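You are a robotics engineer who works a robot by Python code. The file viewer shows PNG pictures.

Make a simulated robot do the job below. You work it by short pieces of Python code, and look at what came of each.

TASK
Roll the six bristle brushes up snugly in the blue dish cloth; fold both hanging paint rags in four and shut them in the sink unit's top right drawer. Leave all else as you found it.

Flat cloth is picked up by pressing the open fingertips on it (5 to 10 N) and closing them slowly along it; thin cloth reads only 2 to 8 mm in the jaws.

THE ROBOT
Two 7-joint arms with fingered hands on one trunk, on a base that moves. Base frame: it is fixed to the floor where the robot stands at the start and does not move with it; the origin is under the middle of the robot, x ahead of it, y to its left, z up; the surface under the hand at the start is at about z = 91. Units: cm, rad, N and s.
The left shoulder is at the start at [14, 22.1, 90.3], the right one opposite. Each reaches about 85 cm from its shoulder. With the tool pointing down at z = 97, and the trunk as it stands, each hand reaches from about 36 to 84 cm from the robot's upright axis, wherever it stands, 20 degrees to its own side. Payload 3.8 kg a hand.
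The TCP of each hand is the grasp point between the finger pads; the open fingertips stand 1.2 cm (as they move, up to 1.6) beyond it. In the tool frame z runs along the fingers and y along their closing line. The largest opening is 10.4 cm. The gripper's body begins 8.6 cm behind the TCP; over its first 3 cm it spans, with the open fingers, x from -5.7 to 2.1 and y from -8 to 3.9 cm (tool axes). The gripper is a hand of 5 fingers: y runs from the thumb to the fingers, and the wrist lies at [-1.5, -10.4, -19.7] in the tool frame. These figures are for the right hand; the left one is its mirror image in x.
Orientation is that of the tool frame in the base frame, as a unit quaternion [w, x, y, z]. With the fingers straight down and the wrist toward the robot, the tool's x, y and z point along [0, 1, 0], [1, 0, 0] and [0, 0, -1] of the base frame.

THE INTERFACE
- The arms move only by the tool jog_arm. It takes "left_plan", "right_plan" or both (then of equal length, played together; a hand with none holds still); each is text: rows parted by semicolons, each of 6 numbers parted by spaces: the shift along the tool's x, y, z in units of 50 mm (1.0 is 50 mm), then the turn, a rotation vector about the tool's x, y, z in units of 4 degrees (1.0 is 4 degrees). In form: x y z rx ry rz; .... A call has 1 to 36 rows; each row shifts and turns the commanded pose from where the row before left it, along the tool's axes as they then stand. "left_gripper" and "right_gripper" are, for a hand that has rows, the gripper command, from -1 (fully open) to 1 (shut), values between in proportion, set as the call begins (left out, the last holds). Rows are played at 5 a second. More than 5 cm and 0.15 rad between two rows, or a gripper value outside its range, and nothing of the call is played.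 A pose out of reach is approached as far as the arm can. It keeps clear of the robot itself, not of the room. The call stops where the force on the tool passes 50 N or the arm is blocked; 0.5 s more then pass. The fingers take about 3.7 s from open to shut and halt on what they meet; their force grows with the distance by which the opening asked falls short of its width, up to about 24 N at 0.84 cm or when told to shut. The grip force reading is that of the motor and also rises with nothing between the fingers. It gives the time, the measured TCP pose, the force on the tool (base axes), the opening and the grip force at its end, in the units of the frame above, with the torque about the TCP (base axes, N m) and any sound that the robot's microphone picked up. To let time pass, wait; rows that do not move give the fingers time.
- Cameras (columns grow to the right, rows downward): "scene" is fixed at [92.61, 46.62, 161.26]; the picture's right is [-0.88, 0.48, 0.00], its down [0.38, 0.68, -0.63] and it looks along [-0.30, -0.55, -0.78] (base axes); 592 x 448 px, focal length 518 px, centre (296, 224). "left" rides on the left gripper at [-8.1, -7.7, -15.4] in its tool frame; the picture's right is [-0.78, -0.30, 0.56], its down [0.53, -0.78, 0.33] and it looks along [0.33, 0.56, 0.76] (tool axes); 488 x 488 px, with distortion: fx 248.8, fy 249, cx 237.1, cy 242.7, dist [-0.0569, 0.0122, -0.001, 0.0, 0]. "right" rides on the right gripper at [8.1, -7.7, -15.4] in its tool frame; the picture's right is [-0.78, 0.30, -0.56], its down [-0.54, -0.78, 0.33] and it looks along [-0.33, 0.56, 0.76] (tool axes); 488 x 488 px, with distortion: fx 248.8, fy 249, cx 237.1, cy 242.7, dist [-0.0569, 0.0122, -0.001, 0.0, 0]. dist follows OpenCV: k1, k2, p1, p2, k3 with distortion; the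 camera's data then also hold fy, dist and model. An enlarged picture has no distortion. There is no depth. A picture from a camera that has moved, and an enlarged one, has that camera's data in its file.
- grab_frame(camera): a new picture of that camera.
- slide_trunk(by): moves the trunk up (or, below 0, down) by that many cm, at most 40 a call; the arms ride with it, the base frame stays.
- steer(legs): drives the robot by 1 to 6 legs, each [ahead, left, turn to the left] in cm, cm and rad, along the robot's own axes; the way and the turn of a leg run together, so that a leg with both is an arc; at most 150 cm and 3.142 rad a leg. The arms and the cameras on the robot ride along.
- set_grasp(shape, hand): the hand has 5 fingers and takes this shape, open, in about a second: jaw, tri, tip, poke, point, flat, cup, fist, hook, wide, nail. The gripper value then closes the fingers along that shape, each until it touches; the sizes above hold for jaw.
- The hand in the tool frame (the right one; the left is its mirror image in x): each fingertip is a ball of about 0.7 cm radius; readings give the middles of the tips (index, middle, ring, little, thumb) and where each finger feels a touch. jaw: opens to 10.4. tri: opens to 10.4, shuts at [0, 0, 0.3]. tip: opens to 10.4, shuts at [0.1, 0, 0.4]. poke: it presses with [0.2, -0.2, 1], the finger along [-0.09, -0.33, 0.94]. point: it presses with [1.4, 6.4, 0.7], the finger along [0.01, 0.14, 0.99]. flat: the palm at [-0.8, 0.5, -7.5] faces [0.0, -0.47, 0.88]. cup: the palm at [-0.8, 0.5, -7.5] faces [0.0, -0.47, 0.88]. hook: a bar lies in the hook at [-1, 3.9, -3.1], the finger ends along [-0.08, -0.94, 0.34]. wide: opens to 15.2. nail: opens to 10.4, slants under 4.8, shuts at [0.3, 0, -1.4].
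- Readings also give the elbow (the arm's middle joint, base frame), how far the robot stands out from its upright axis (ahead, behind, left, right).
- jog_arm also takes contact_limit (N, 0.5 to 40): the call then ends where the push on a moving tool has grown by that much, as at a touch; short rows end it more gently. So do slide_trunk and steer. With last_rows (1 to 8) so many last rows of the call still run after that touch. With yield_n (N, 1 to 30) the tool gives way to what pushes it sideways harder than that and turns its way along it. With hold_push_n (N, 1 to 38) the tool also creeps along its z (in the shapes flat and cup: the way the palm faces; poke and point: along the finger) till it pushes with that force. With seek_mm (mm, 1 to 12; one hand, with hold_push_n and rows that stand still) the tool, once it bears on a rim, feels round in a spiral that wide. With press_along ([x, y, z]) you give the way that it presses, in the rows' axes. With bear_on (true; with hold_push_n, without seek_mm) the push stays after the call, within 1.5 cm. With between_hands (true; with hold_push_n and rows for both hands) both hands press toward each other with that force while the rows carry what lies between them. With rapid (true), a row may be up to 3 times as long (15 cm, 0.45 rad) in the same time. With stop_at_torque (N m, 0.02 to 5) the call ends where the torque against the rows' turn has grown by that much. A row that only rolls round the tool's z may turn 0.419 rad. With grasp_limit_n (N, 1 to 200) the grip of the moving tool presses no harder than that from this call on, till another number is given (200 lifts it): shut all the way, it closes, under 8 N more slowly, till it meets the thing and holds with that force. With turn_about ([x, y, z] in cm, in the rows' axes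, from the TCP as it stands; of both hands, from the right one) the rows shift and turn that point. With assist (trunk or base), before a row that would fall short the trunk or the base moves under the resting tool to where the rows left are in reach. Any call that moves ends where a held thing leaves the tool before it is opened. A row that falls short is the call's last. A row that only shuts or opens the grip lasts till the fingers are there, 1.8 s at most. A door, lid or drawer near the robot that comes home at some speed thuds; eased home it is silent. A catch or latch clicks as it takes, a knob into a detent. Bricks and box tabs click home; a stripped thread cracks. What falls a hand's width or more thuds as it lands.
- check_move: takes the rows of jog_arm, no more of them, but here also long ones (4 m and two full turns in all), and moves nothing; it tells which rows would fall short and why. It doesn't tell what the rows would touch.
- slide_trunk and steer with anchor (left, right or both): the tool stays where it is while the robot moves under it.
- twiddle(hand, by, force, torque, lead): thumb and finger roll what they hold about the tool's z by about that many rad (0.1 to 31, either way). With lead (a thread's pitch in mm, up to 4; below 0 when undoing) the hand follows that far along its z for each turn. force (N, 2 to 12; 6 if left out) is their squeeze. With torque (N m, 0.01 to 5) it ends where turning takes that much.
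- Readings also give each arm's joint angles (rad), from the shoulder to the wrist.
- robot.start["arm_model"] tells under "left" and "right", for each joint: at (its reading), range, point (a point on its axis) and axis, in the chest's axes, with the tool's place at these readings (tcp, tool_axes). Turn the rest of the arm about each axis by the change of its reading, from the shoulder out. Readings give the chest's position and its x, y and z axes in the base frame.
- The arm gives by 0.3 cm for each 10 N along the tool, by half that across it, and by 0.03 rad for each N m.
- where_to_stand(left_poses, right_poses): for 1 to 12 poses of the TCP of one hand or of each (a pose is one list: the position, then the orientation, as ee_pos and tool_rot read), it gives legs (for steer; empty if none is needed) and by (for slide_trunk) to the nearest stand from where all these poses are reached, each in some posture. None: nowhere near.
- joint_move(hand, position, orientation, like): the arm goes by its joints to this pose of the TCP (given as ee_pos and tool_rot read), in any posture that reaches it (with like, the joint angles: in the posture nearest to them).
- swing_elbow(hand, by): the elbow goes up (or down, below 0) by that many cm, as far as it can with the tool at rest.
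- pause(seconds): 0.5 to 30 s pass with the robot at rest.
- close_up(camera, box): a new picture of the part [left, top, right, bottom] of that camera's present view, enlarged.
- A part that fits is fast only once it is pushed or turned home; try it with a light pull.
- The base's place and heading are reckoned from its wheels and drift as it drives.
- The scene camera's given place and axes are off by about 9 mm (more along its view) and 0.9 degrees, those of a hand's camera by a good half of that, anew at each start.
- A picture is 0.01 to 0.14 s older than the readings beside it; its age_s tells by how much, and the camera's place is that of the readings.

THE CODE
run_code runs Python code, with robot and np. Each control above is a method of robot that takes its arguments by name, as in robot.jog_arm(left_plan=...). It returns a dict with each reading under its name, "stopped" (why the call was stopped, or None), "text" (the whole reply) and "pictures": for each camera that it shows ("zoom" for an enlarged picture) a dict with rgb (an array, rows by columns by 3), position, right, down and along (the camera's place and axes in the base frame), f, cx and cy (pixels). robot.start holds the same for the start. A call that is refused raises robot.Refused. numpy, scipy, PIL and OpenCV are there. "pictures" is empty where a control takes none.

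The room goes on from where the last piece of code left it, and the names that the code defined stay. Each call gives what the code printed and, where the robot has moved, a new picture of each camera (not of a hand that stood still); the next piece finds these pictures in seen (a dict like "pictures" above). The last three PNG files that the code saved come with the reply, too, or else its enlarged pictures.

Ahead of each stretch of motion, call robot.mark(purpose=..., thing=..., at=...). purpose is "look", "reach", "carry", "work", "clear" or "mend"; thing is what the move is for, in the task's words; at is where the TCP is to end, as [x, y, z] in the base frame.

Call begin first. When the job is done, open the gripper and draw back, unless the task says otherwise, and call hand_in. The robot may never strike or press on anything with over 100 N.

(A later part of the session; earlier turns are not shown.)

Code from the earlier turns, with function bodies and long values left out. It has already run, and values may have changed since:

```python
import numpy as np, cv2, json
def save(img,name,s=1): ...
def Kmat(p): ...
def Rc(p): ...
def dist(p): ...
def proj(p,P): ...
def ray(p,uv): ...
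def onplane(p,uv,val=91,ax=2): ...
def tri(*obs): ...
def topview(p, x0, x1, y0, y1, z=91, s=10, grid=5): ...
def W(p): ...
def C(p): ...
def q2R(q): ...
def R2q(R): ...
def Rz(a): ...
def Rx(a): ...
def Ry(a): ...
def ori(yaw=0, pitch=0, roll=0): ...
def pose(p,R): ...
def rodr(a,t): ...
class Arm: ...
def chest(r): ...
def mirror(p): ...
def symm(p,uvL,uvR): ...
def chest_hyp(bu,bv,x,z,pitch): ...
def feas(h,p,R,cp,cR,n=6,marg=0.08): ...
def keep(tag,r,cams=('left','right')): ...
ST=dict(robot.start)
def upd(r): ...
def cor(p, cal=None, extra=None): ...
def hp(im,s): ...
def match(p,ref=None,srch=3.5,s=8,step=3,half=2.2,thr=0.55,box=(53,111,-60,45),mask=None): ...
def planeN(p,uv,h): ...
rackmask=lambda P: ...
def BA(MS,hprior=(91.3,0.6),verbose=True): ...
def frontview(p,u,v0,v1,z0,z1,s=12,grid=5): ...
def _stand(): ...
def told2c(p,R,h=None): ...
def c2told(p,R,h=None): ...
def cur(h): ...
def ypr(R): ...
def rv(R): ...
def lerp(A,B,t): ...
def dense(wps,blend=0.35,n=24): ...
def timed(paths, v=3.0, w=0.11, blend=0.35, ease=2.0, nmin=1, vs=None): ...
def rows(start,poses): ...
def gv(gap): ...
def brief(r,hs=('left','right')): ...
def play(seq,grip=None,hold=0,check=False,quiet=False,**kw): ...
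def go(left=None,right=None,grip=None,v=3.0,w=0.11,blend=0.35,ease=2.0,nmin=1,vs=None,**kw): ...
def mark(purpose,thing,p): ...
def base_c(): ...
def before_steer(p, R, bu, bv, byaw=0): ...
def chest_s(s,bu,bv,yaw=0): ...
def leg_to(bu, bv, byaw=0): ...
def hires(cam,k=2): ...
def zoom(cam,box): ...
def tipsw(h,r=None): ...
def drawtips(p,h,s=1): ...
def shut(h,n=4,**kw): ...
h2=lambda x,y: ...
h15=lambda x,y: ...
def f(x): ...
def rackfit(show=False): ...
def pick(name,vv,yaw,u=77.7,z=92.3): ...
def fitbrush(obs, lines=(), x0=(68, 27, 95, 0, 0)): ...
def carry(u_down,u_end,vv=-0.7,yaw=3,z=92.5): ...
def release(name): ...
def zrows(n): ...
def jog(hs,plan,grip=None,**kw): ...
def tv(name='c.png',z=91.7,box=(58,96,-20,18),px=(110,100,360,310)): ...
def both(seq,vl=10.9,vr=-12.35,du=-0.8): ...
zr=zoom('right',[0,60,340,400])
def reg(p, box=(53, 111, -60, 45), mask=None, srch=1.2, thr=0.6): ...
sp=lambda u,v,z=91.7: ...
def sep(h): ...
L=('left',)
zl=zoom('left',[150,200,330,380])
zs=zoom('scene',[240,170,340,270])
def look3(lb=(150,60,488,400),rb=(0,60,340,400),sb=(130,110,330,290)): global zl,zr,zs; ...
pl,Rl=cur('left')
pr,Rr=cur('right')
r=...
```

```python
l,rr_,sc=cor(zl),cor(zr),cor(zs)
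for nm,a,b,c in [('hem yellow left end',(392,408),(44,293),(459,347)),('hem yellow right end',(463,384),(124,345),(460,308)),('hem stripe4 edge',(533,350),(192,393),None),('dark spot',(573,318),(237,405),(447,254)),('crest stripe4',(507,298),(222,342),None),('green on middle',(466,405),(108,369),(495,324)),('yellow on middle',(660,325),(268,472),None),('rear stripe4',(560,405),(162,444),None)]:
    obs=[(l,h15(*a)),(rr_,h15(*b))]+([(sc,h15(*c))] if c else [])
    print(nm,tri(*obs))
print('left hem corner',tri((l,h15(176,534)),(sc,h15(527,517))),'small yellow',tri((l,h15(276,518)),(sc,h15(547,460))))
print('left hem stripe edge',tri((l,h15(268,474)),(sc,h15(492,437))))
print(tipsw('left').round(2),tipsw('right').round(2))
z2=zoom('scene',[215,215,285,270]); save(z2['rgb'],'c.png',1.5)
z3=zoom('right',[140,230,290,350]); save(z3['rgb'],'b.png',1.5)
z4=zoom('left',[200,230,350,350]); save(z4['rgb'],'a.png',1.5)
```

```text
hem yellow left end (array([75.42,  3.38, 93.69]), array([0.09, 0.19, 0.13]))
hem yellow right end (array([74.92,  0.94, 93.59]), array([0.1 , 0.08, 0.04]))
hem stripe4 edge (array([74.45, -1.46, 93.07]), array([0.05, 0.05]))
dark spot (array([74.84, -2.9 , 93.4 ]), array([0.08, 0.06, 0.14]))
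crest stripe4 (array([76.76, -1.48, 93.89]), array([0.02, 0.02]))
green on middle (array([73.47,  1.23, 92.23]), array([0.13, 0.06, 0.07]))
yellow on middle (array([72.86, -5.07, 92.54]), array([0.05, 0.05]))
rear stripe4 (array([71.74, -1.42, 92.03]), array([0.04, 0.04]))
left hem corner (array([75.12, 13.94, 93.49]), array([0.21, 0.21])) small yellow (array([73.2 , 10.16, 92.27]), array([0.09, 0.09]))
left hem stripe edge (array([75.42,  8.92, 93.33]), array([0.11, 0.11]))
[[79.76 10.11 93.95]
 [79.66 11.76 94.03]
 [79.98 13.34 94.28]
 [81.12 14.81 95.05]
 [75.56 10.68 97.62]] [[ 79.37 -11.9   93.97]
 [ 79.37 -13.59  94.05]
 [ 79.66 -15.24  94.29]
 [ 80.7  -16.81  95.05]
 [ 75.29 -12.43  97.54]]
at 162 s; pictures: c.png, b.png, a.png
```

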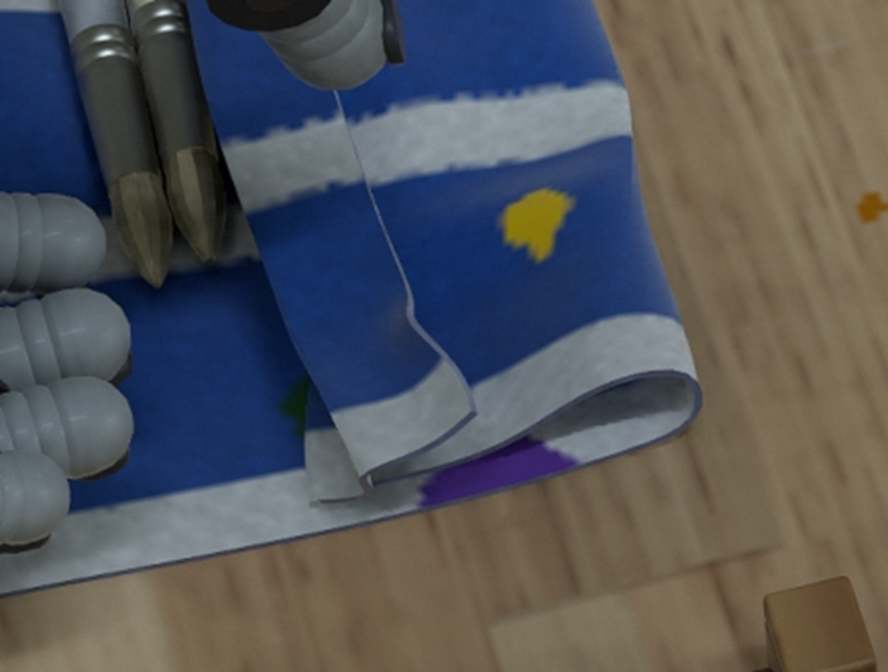

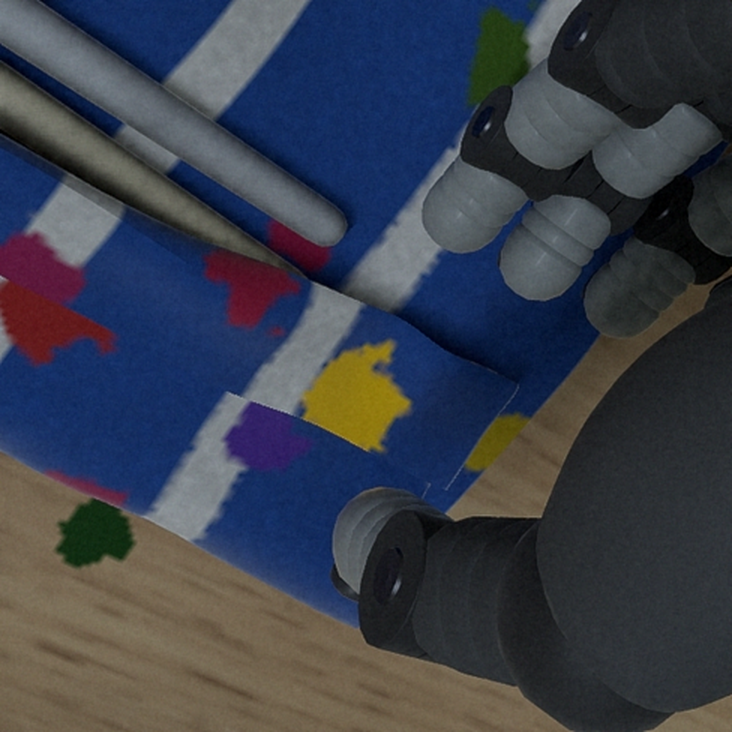

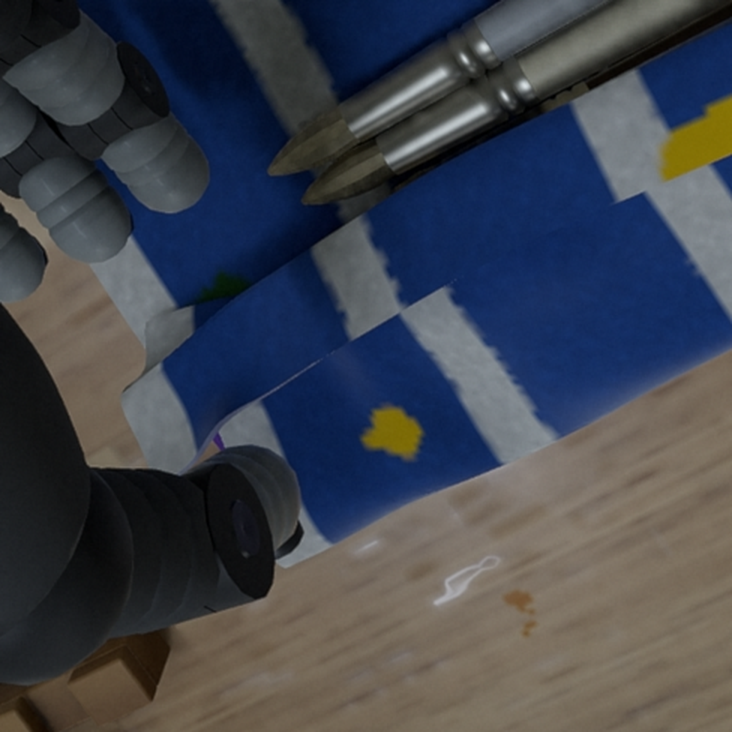

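```python
def tcp_from(u,vv,z,a,y,zt=0.33,yaw=0,roll=0):
    R=ori(yaw,a,roll); return (np.array([u,vv,z])-R@np.array([0,y,zt]),R)
seq=[(72.9,96.2,-15),(72.9,93.15,8),(76.5,93.3,8),(80.6,93.4,8)]
wl=[tcp_from(u,10.6,z,a,-4.2) for u,z,a in seq]; wr=[tcp_from(u-0.5,-12.5,z+0.0,a,-4.2) for u,z,a in seq]
mark('work','hem of the blue dish cloth',wl[-1][0])
kw=dict(left=wl,right=wr,vs=[1.2,0.9,0.9,0.9],w=0.09,blend=0.25)
c=go(check=True,**kw)
if 'every row' in c['text']:
    r=go(grip={'left':7,'right':7},**kw); look3(lb=(150,130,488,470),rb=(0,130,340,470))
```

```text
check 20 rows: every row is in reach
left fingertips at the last pose, as now bent (base frame): [[87.8, -7.6, 94.3], [88.1, -5.9, 94.3], [88.4, -4.3, 94.7], [88.8, -2.9, 96.1], [82.5, -5.9, 93.7]]
right fingertips at the last pose, as now bent (base frame): [[82.9, -28.9, 94.3], [82.5, -30.6, 94.3], [82.2, -32.2, 94.7], [82.0, -33.8, 96.0], [77.4, -28.5, 93.7]]
stopped: None t 165.8
  left uvz [84.77 10.62 94.32] ypr [0.1 8.  0.2] F [-0.2 -0.5  0.1] gap 6.91 grip 0.1 q [ 1.39  0.66 -1.44  1.65  0.66 -1.16  1.14]
  right uvz [ 84.17 -12.54  94.29] ypr [0.1 8.1 0.1] F [-0.2 -0.5 -0.3] gap 7.15 grip 0.0 q [ 1.49  0.73 -1.57  1.7  -2.43  1.09 -1.95]
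   > left joints allow a turn about the tool's z of: [2.094, -1.92]
   > right joints allow a turn about the tool's z of: [2.094, -0.698]
at 166 s; pictures: scene, right, left, a.png, b.png, c.png
```

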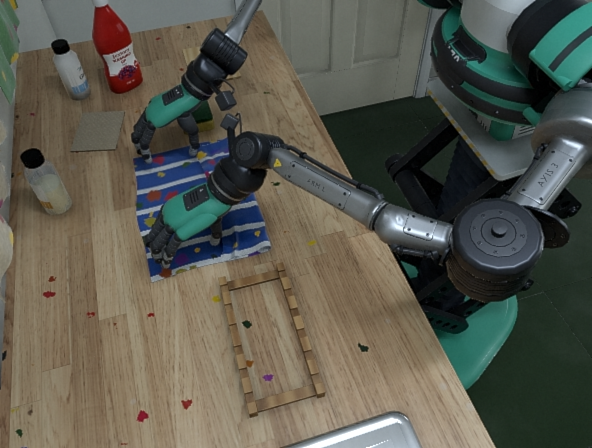

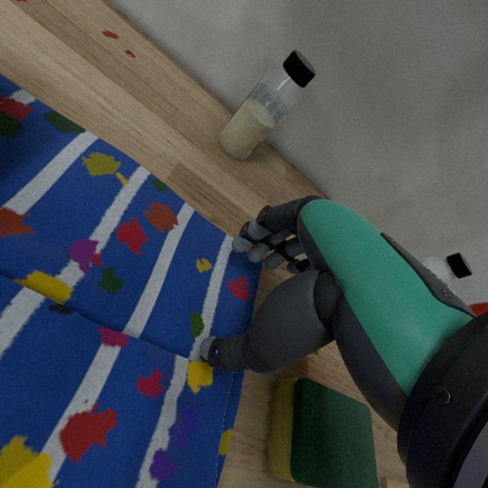

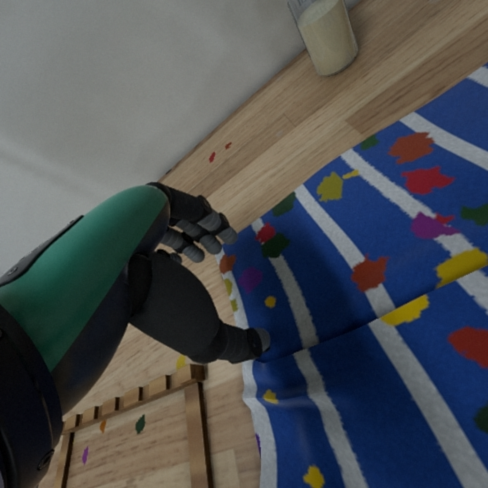

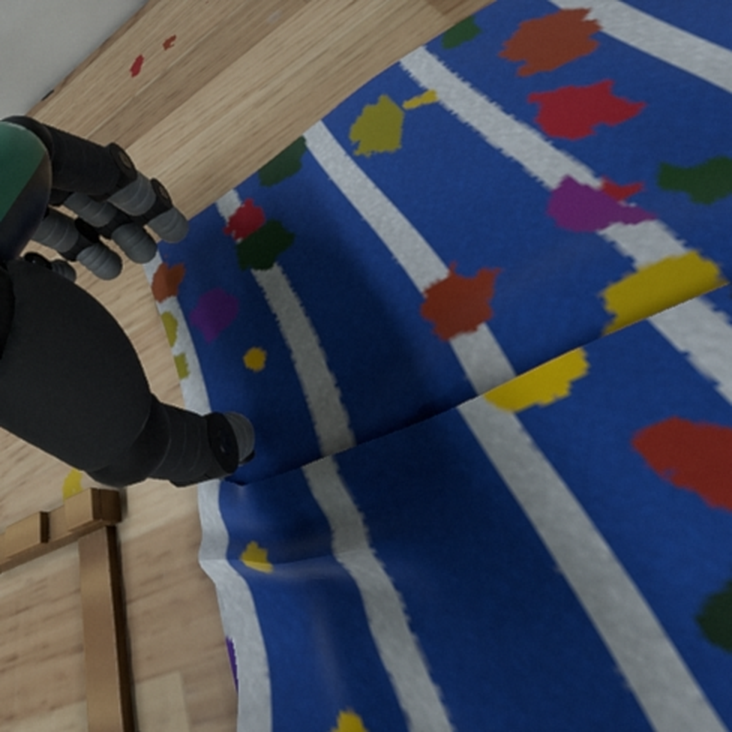

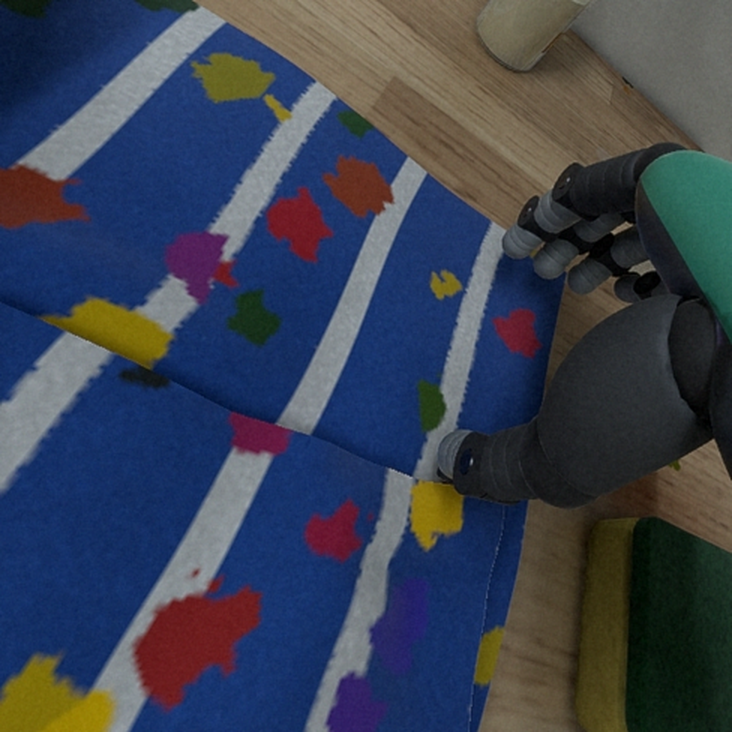

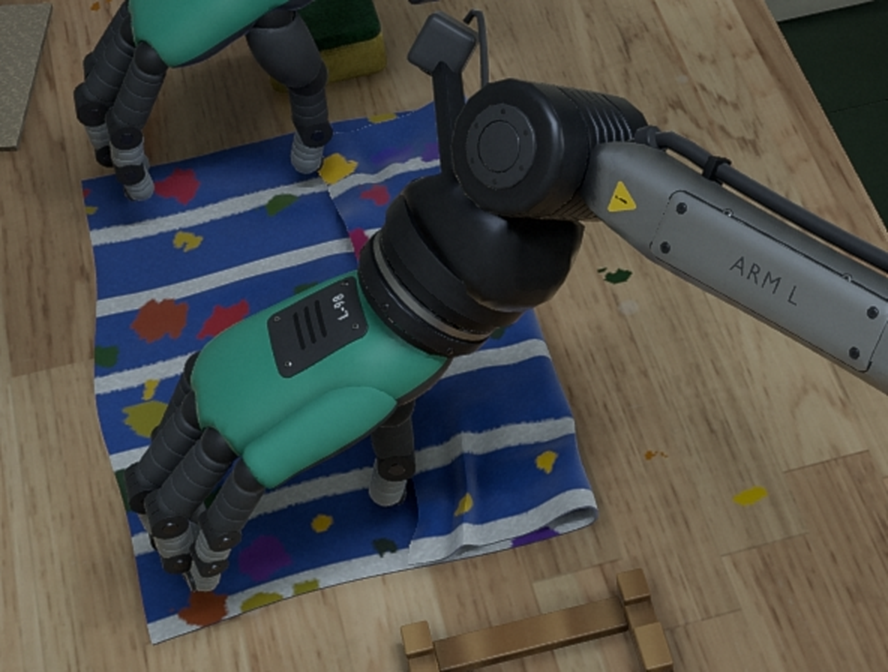

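```python
l,rr_,sc=cor(zl),cor(zr),cor(zs)
print('stripe4 edge centre',tri((l,h15(686,305)),(rr_,h15(84,340))))
print('pink edge',tri((rr_,h15(259,420)),(sc,h15(350,243))))
print('stripe6 edge',tri((rr_,h15(400,473)),(sc,h15(332,190))))
print('stripe2 edge',tri((l,h15(319,461)),(sc,h15(414,459))))
for nm,uv in [('stripe3',(472,400)),('yellow',(588,350))]: print(nm,onplane(l,h15(*uv),92.3).round(2))
tv(z=92.0)
```

```text
stripe4 edge centre (array([78.94, -1.53, 92.66]), array([0.06, 0.06]))
pink edge (array([79.04, -6.18, 92.42]), array([0.07, 0.07]))
stripe6 edge (array([ 79.28, -10.93,  91.85]), array([0.06, 0.06]))
stripe2 edge (array([78.98,  8.37, 92.53]), array([0.05, 0.05]))
stripe3 [78.94  3.67 92.3 ]
yellow [78.93  0.64 92.3 ]
at 166 s; pictures: c.png
```

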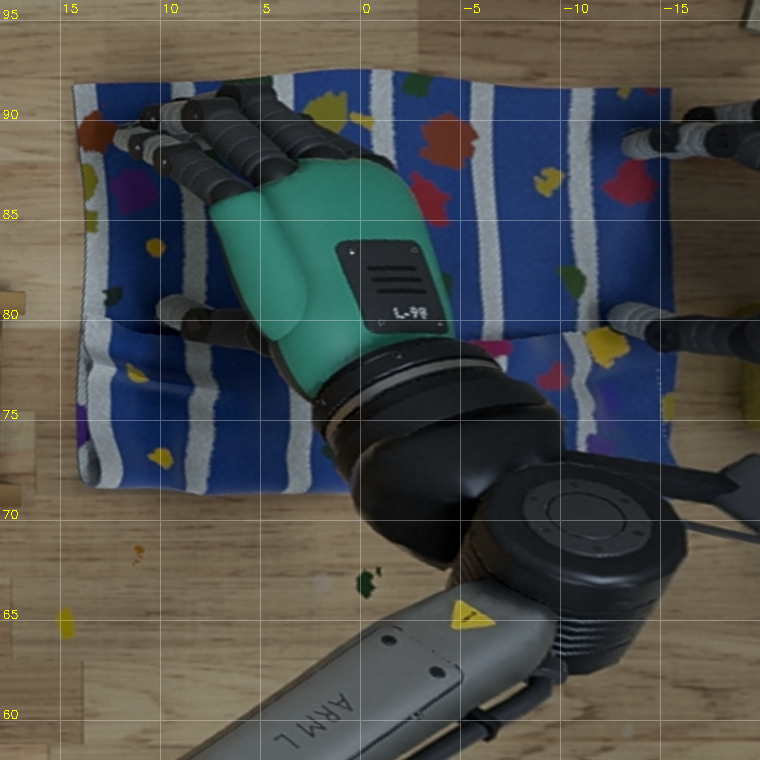

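```python
pl,Rl=cur('left');pr,Rr=cur('right')
g=np.array([74.35,-1.5,92.6]); Rg=ori(-1.5)
mark('reach','brushes in the blue dish cloth',g)
kw=dict(left=[(pl+[-1.5,-1,2.2],ori(0,6)),(g+[0.3,0.3,3.6],Rg),(g,Rg)],right=[(pr+[0.5,-0.3,3],ori(0,0)),([87.5,-14,98.5],ori(0,-15)),([88,-14,98.5],ori(0,-18))],vs=[1.8,2.2,0.7],blend=0.3)
c=go(check=True,**kw)
if 'every row' in c['text']:
    r=go(grip={'left':8.8,'right':2.8},hold=1,**kw); print(r['left_fingertips']); look3(lb=(150,100,488,440),rb=(0,130,340,470))
```

```text
check 15 rows: every row is in reach
left fingertips at the last pose, as now bent (base frame): [[76.6, -17.8, 92.3], [77.0, -16.1, 92.3], [77.3, -14.5, 92.7], [77.6, -13.1, 93.9], [68.4, -15.3, 92.3]]
right fingertips at the last pose, as now bent (base frame): [[87.5, -31.4, 96.9], [87.1, -33.0, 96.9], [87.0, -34.6, 97.3], [87.0, -36.2, 98.4], [79.5, -30.4, 99.6]]
stopped: None t 169.2
  left uvz [74.39 -1.49 92.6 ] ypr [-1.3  0.3 -0.1] F [-0.   0.2  0.3] gap 8.81 grip 0.0 q [ 1.38  0.43 -1.49  1.78  0.68 -1.43  1.36]
  right uvz [ 88.07 -13.96  98.49] ypr [ -0.1 -17.9  -0.2] F [ 0.2 -0.1  0.1] gap 2.83 grip 0.0 q [ 1.62  0.39 -1.47  0.97 -1.84  1.34 -2.55]
   > left joints allow a turn about the tool's z of: [2.793, -2.094]
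   > right joints allow a turn about the tool's z of: [0.873, -0.349]
[[-0.64, 5.09, 0.39], [1.12, 5.09, 0.32], [2.86, 5.12, -0.03], [4.3, 5.09, -1.59], [-0.01, -5.16, 0.31]]
at 169 s; pictures: scene, right, left, a.png, b.png, c.png
```

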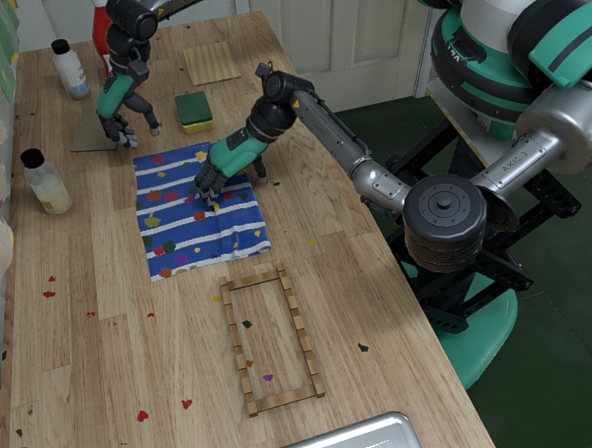

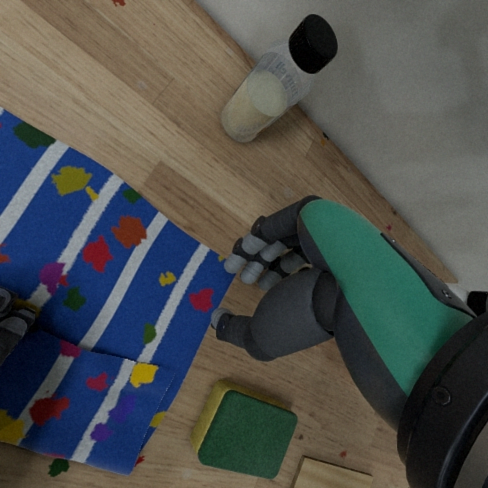

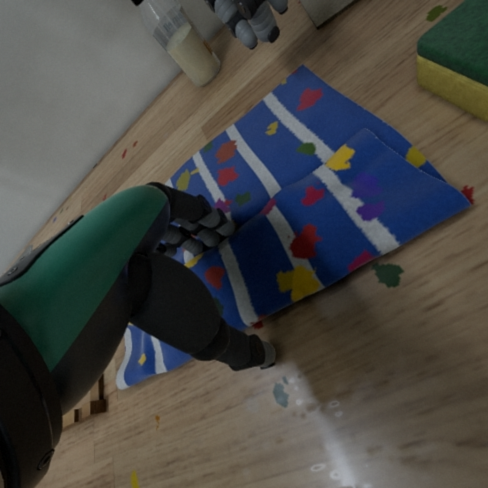

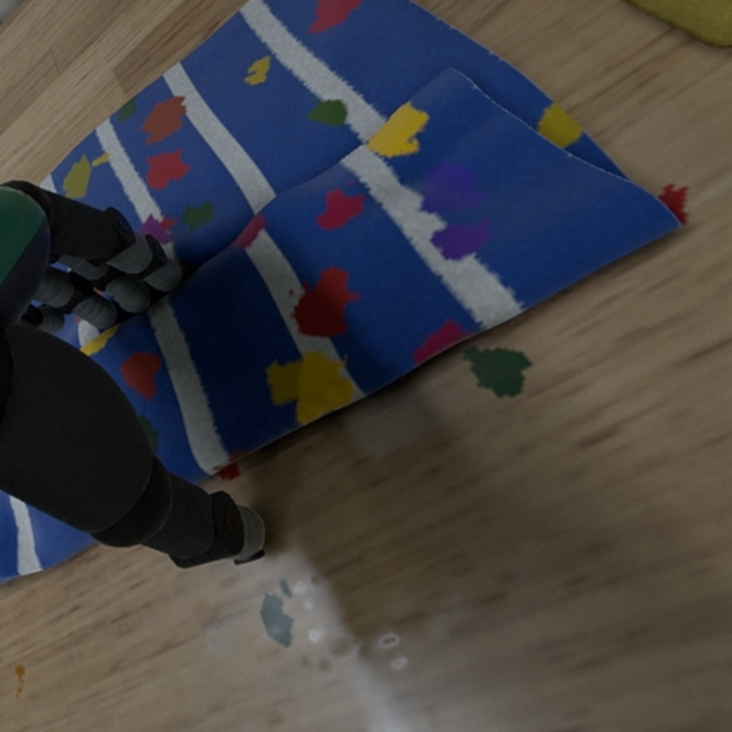

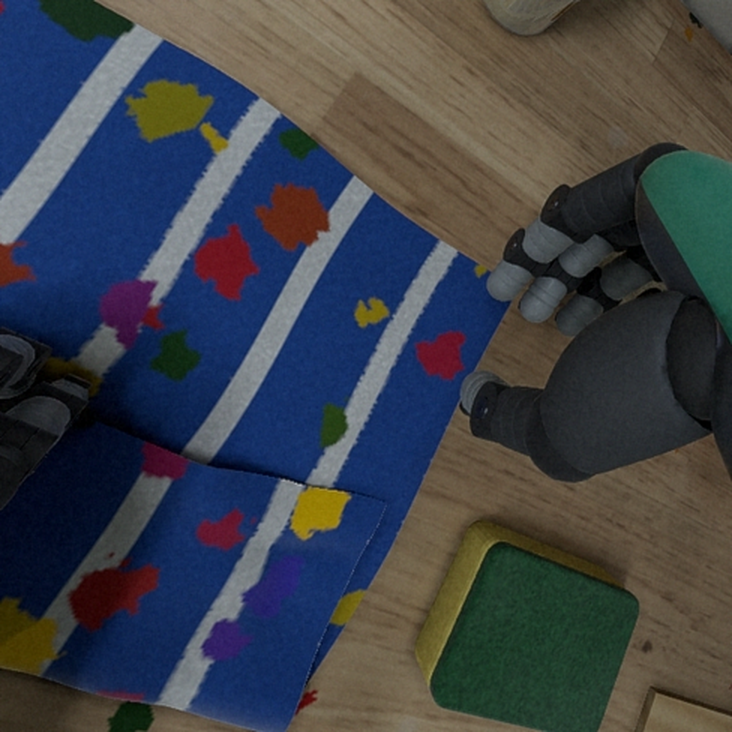

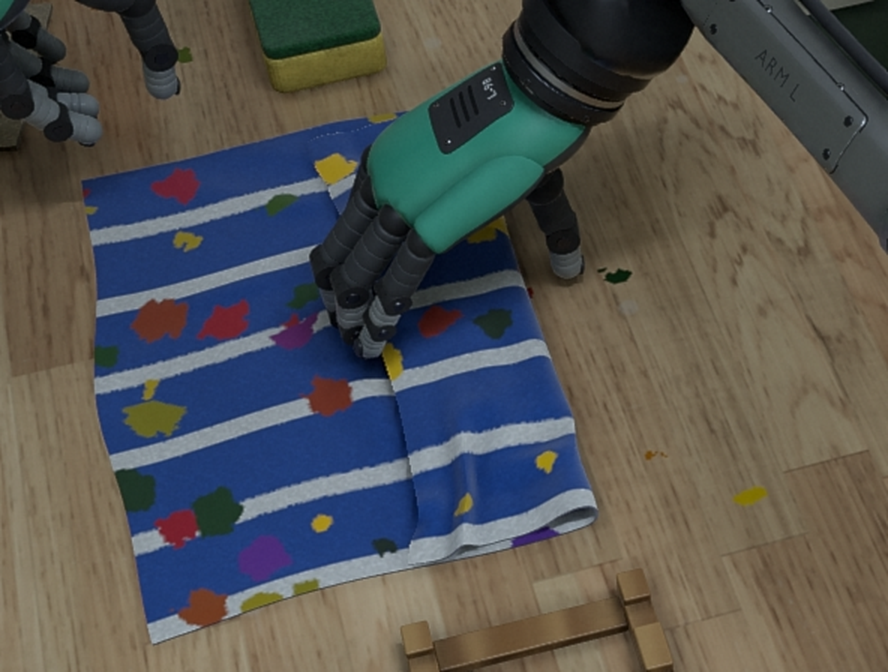

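```python
mark('work','brushes in the blue dish cloth, gather',[71.7,-1.5,92.5])
TU=69.25
def rake(gap,z=92.52,n=5,lim=8,a=0):
    y=-(gap/2+0.72); R=ori(-1.5,a); p=np.array([TU+abs(y),-1.5,z])
    return go(left=[(p,R)],grip={'left':gap},v=2,ease=0,nmin=n,grasp_limit_n=lim)
r=rake(6.0); print(r['left_fingertips']); look3(lb=(150,100,488,440),rb=(0,200,280,488))
```

```text
stopped: None t 170.7
  left uvz [72.93 -1.45 92.52] ypr [-1.9 -0.1 -0.1] F [0.4 0.1 0.3] gap 5.98 grip 0.1 q [ 1.37  0.45 -1.49  1.84  0.68 -1.46  1.38]
   > left joints allow a turn about the tool's z of: [3.142, -2.094]
[[-0.62, 3.76, 0.41], [1.15, 3.77, 0.38], [2.77, 3.55, -0.01], [4.25, 3.37, -0.99], [-0.07, -3.65, 0.29]]
at 171 s; pictures: scene, left, a.png, b.png, c.png
```

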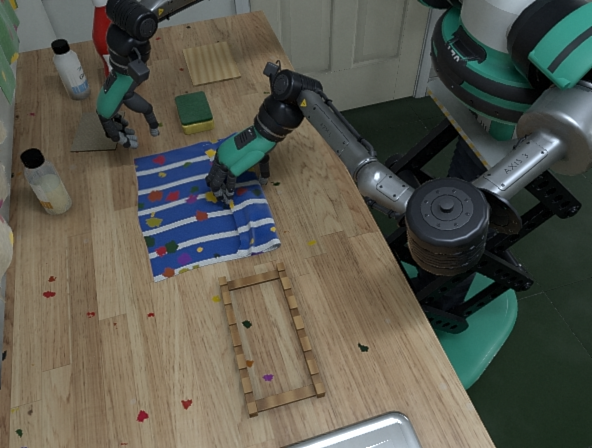

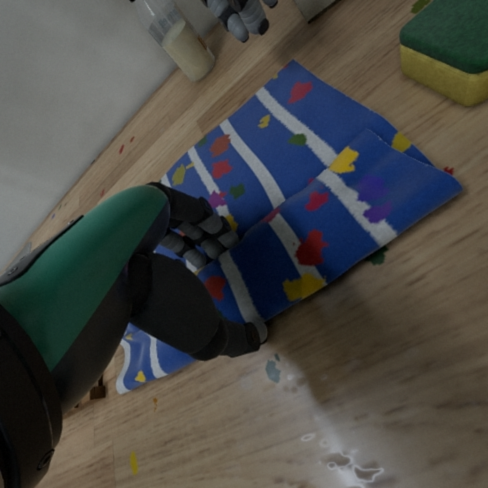

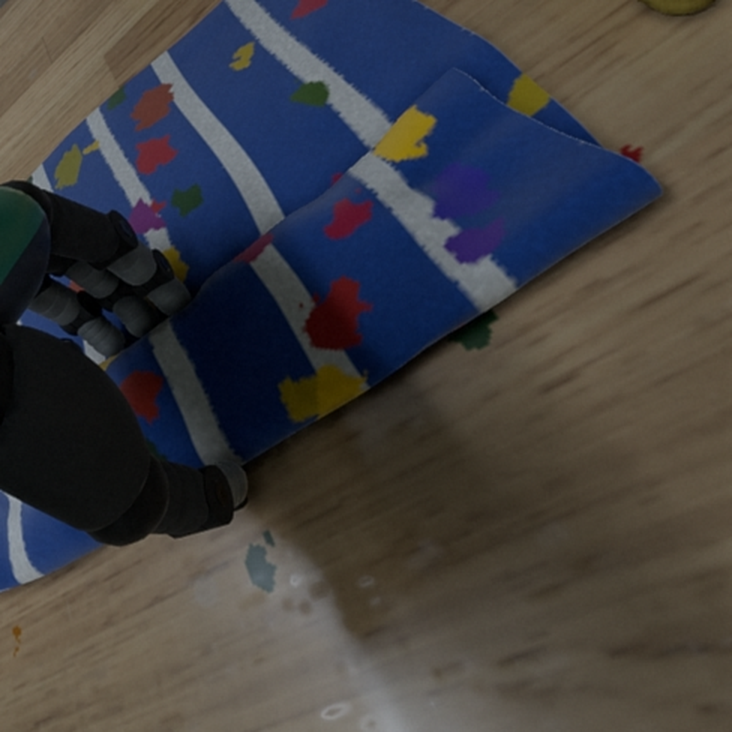

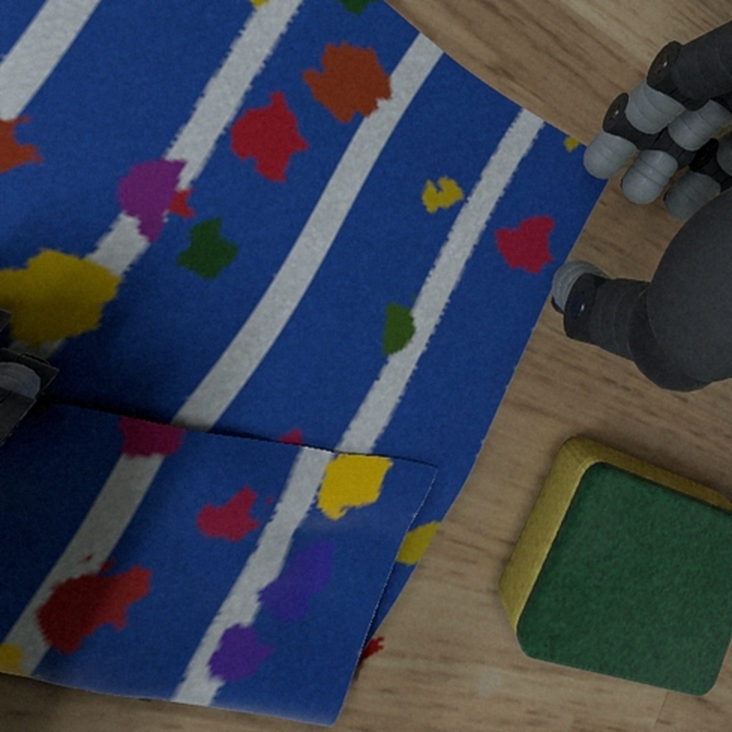

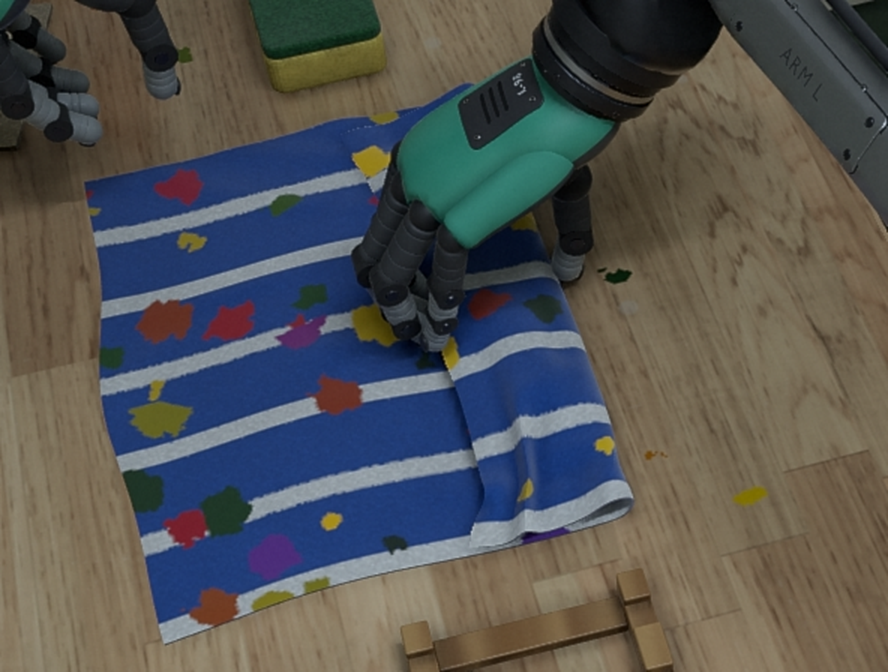

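```python
r=rake(3.5,n=6); print(r['left_fingertips']); look3(lb=(150,100,488,440),rb=(0,200,280,488))
```

```text
stopped: None t 172.5
  left uvz [71.9  -1.58 92.85] ypr [-1.3  0.3 -0.1] F [ 1.8 -0.   5.9] gap 3.86 grip 5.1 q [ 1.38  0.45 -1.5   1.88  0.67 -1.48  1.42]
   > left_touch: [[-0.69, 2.58, 0.85], [1.19, 2.53, 0.87], [3.15, 2.42, 0.81], -, [0.05, -1.9, 0.76]]
   > left joints allow a turn about the tool's z of: [3.665, -1.92]
[[-0.56, 2.6, 0.26], [1.13, 2.78, 0.44], [2.8, 2.45, 0.0], [4.34, 2.37, -1.24], [-0.11, -2.41, 0.14]]
at 173 s; pictures: scene, left, a.png, b.png, c.png
```

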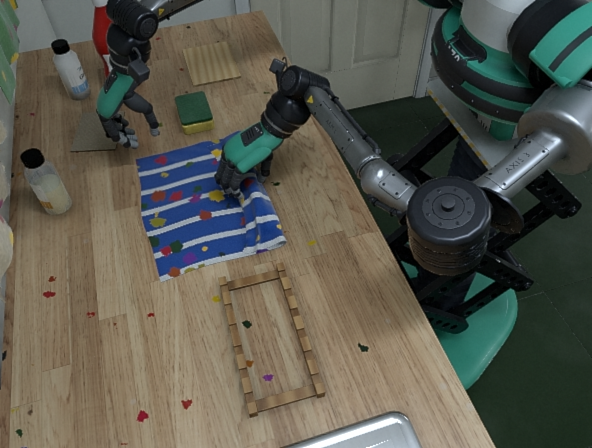

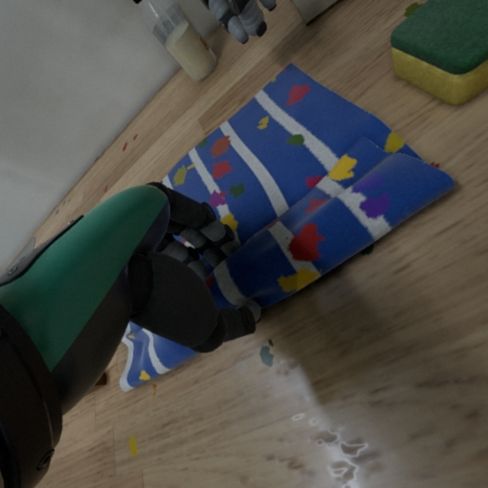

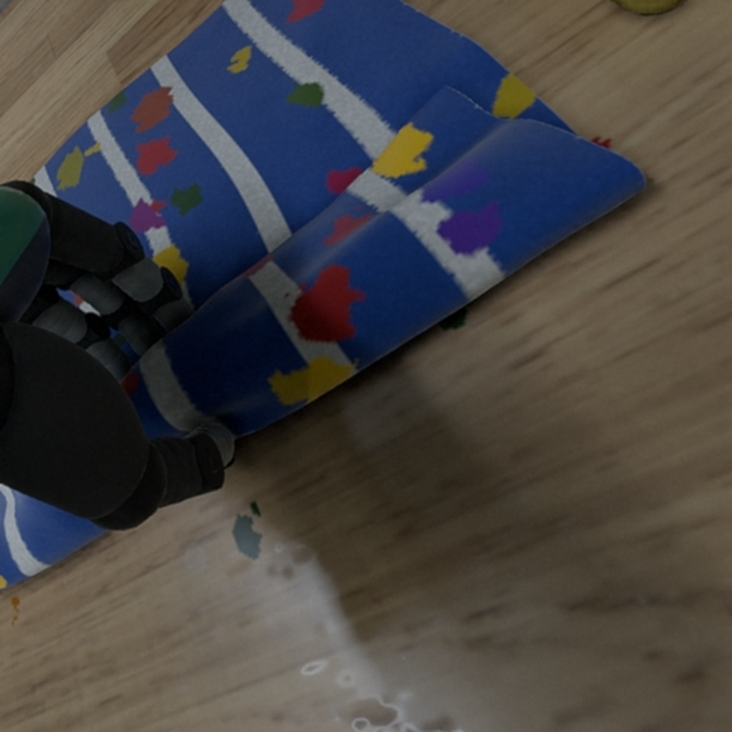

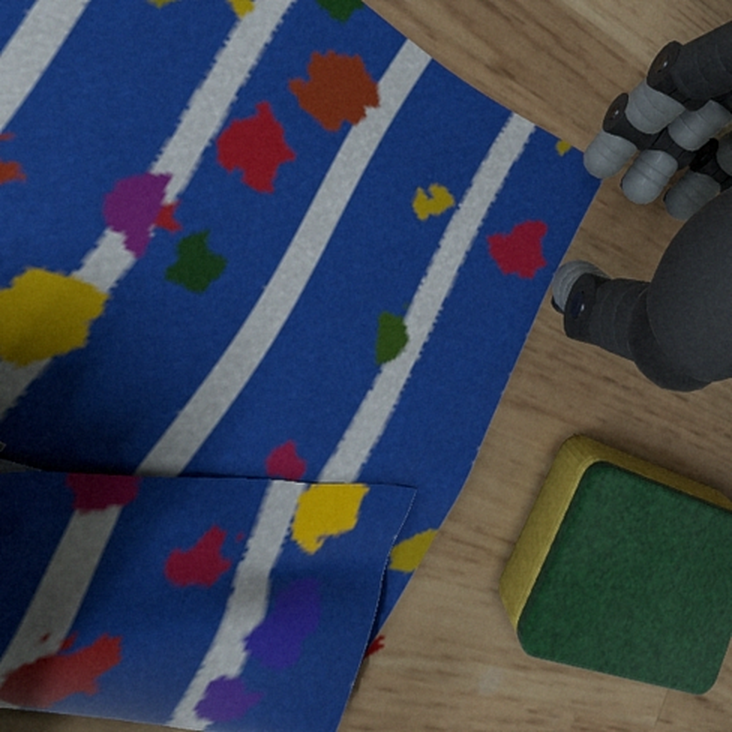

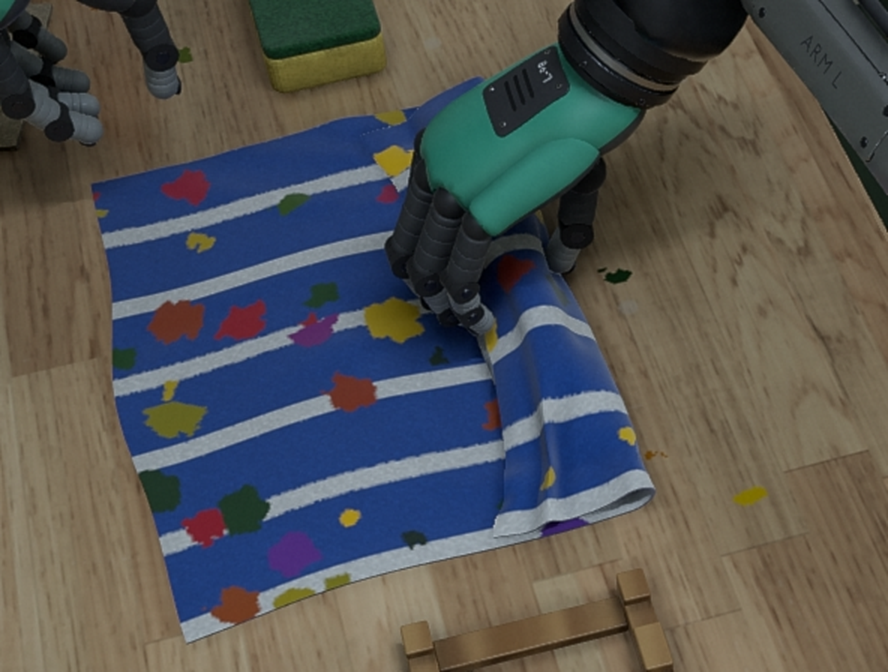

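```python
Rg=ori(-1.5)
r=go(left=[([72.25,-1.5,92.75],Rg)],grip={'left':5.5},v=1,ease=0,nmin=4)
r=go(left=[([72.25,-1.5,92.28],Rg)],v=0.25,ease=0,hold=2); print(r['left_fingertips'])
look3(lb=(150,160,400,410),rb=(0,200,280,488),sb=(190,150,300,260))
```

```text
stopped: None t 174.7
  left uvz [72.19 -1.56 93.15] ypr [-1.7  0.4 -0. ] F [ 0.1 -0.6 11.5] gap 5.93 grip 0.0 q [ 1.38  0.45 -1.5   1.87  0.68 -1.47  1.4 ]
   > left_touch: [[-1.02, 4.09, 1.26], [1.19, 3.74, 1.05], -, -, -]
   > left joints allow a turn about the tool's z of: [3.665, -2.094]
stopped: None t 176.5
  left uvz [72.28 -1.59 93.03] ypr [-1.3  1.7 -0.3] F [-1.9  0.5 24.7] gap 5.52 grip 0.0 q [ 1.37  0.45 -1.5   1.87  0.65 -1.47  1.41]
   > left_mean force: [-1.4, 0.16, 24.07]
   > left_touch: [[-0.92, 3.68, 1.22], [1.09, 3.17, 1.11], -, -, -]
   > right_mean force: [0.36, 0.11, 0.31]
   > left joints allow a turn about the tool's z of: [3.142, -2.094]
[[-0.58, 3.43, 0.34], [1.12, 3.24, 0.32], [2.76, 3.44, 0.08], [4.25, 3.57, -1.25], [0.07, -3.6, 0.29]]
at 177 s; pictures: scene, left, a.png, b.png, c.png
```

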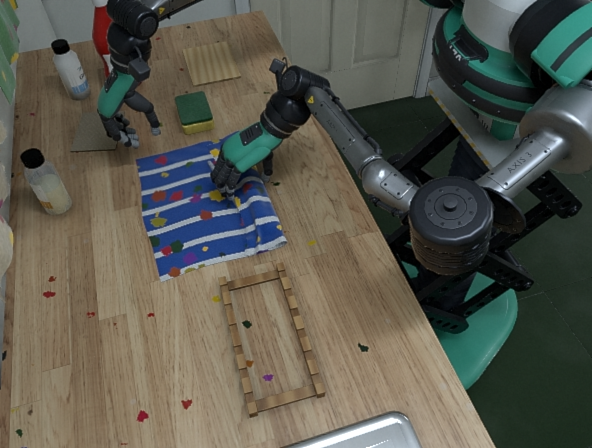

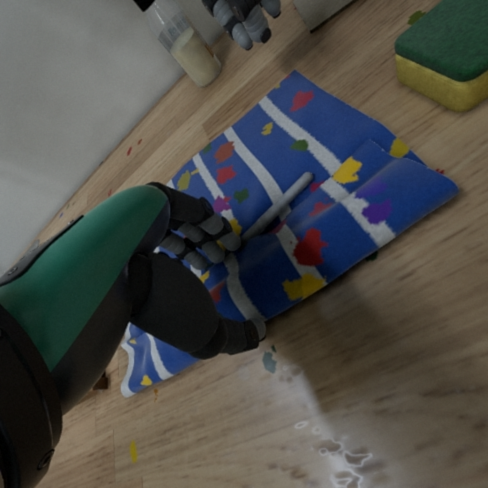

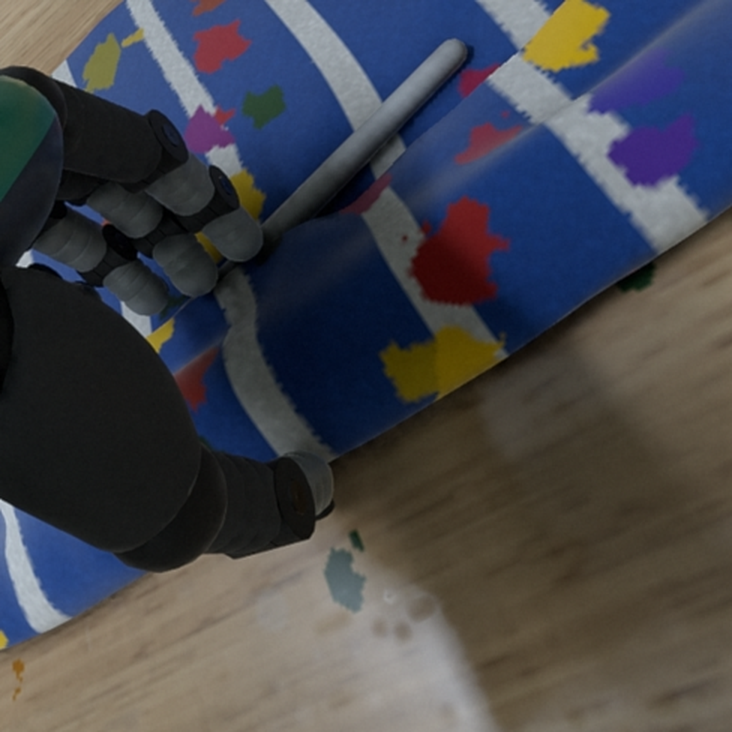

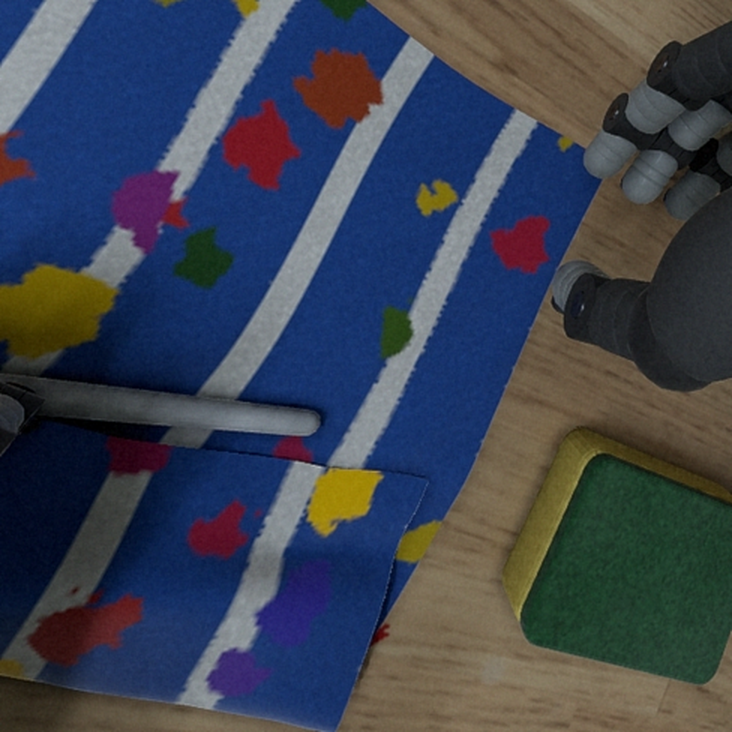

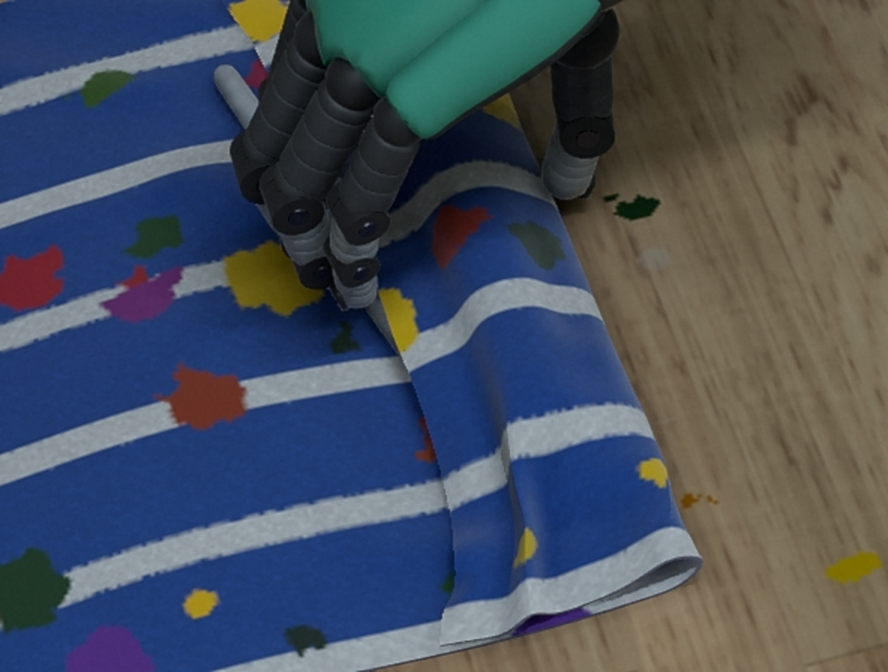

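```python
mark('mend','grey bristle brush',[72.3,-1.5,94.3])
r=go(left=[([72.3,-1.55,94.3],Rg)],v=0.6,ease=1)
look3(lb=(150,130,430,410),rb=(0,200,280,488),sb=(190,130,310,270))
```

```text
stopped: None t 178.0
  left uvz [72.3  -1.41 93.05] ypr [-1.2 -1.7  0.5] F [ 0.  -0.2  4.8] gap 5.95 grip 0.1 q [ 1.38  0.44 -1.48  1.84  0.71 -1.49  1.38]
   > left_touch: [[-0.19, 3.53, 1.13], [1.09, 3.99, 0.97], -, -, -]
   > left joints allow a turn about the tool's z of: [2.967, -2.269]
at 179 s; pictures: scene, left, a.png, b.png, c.png
```

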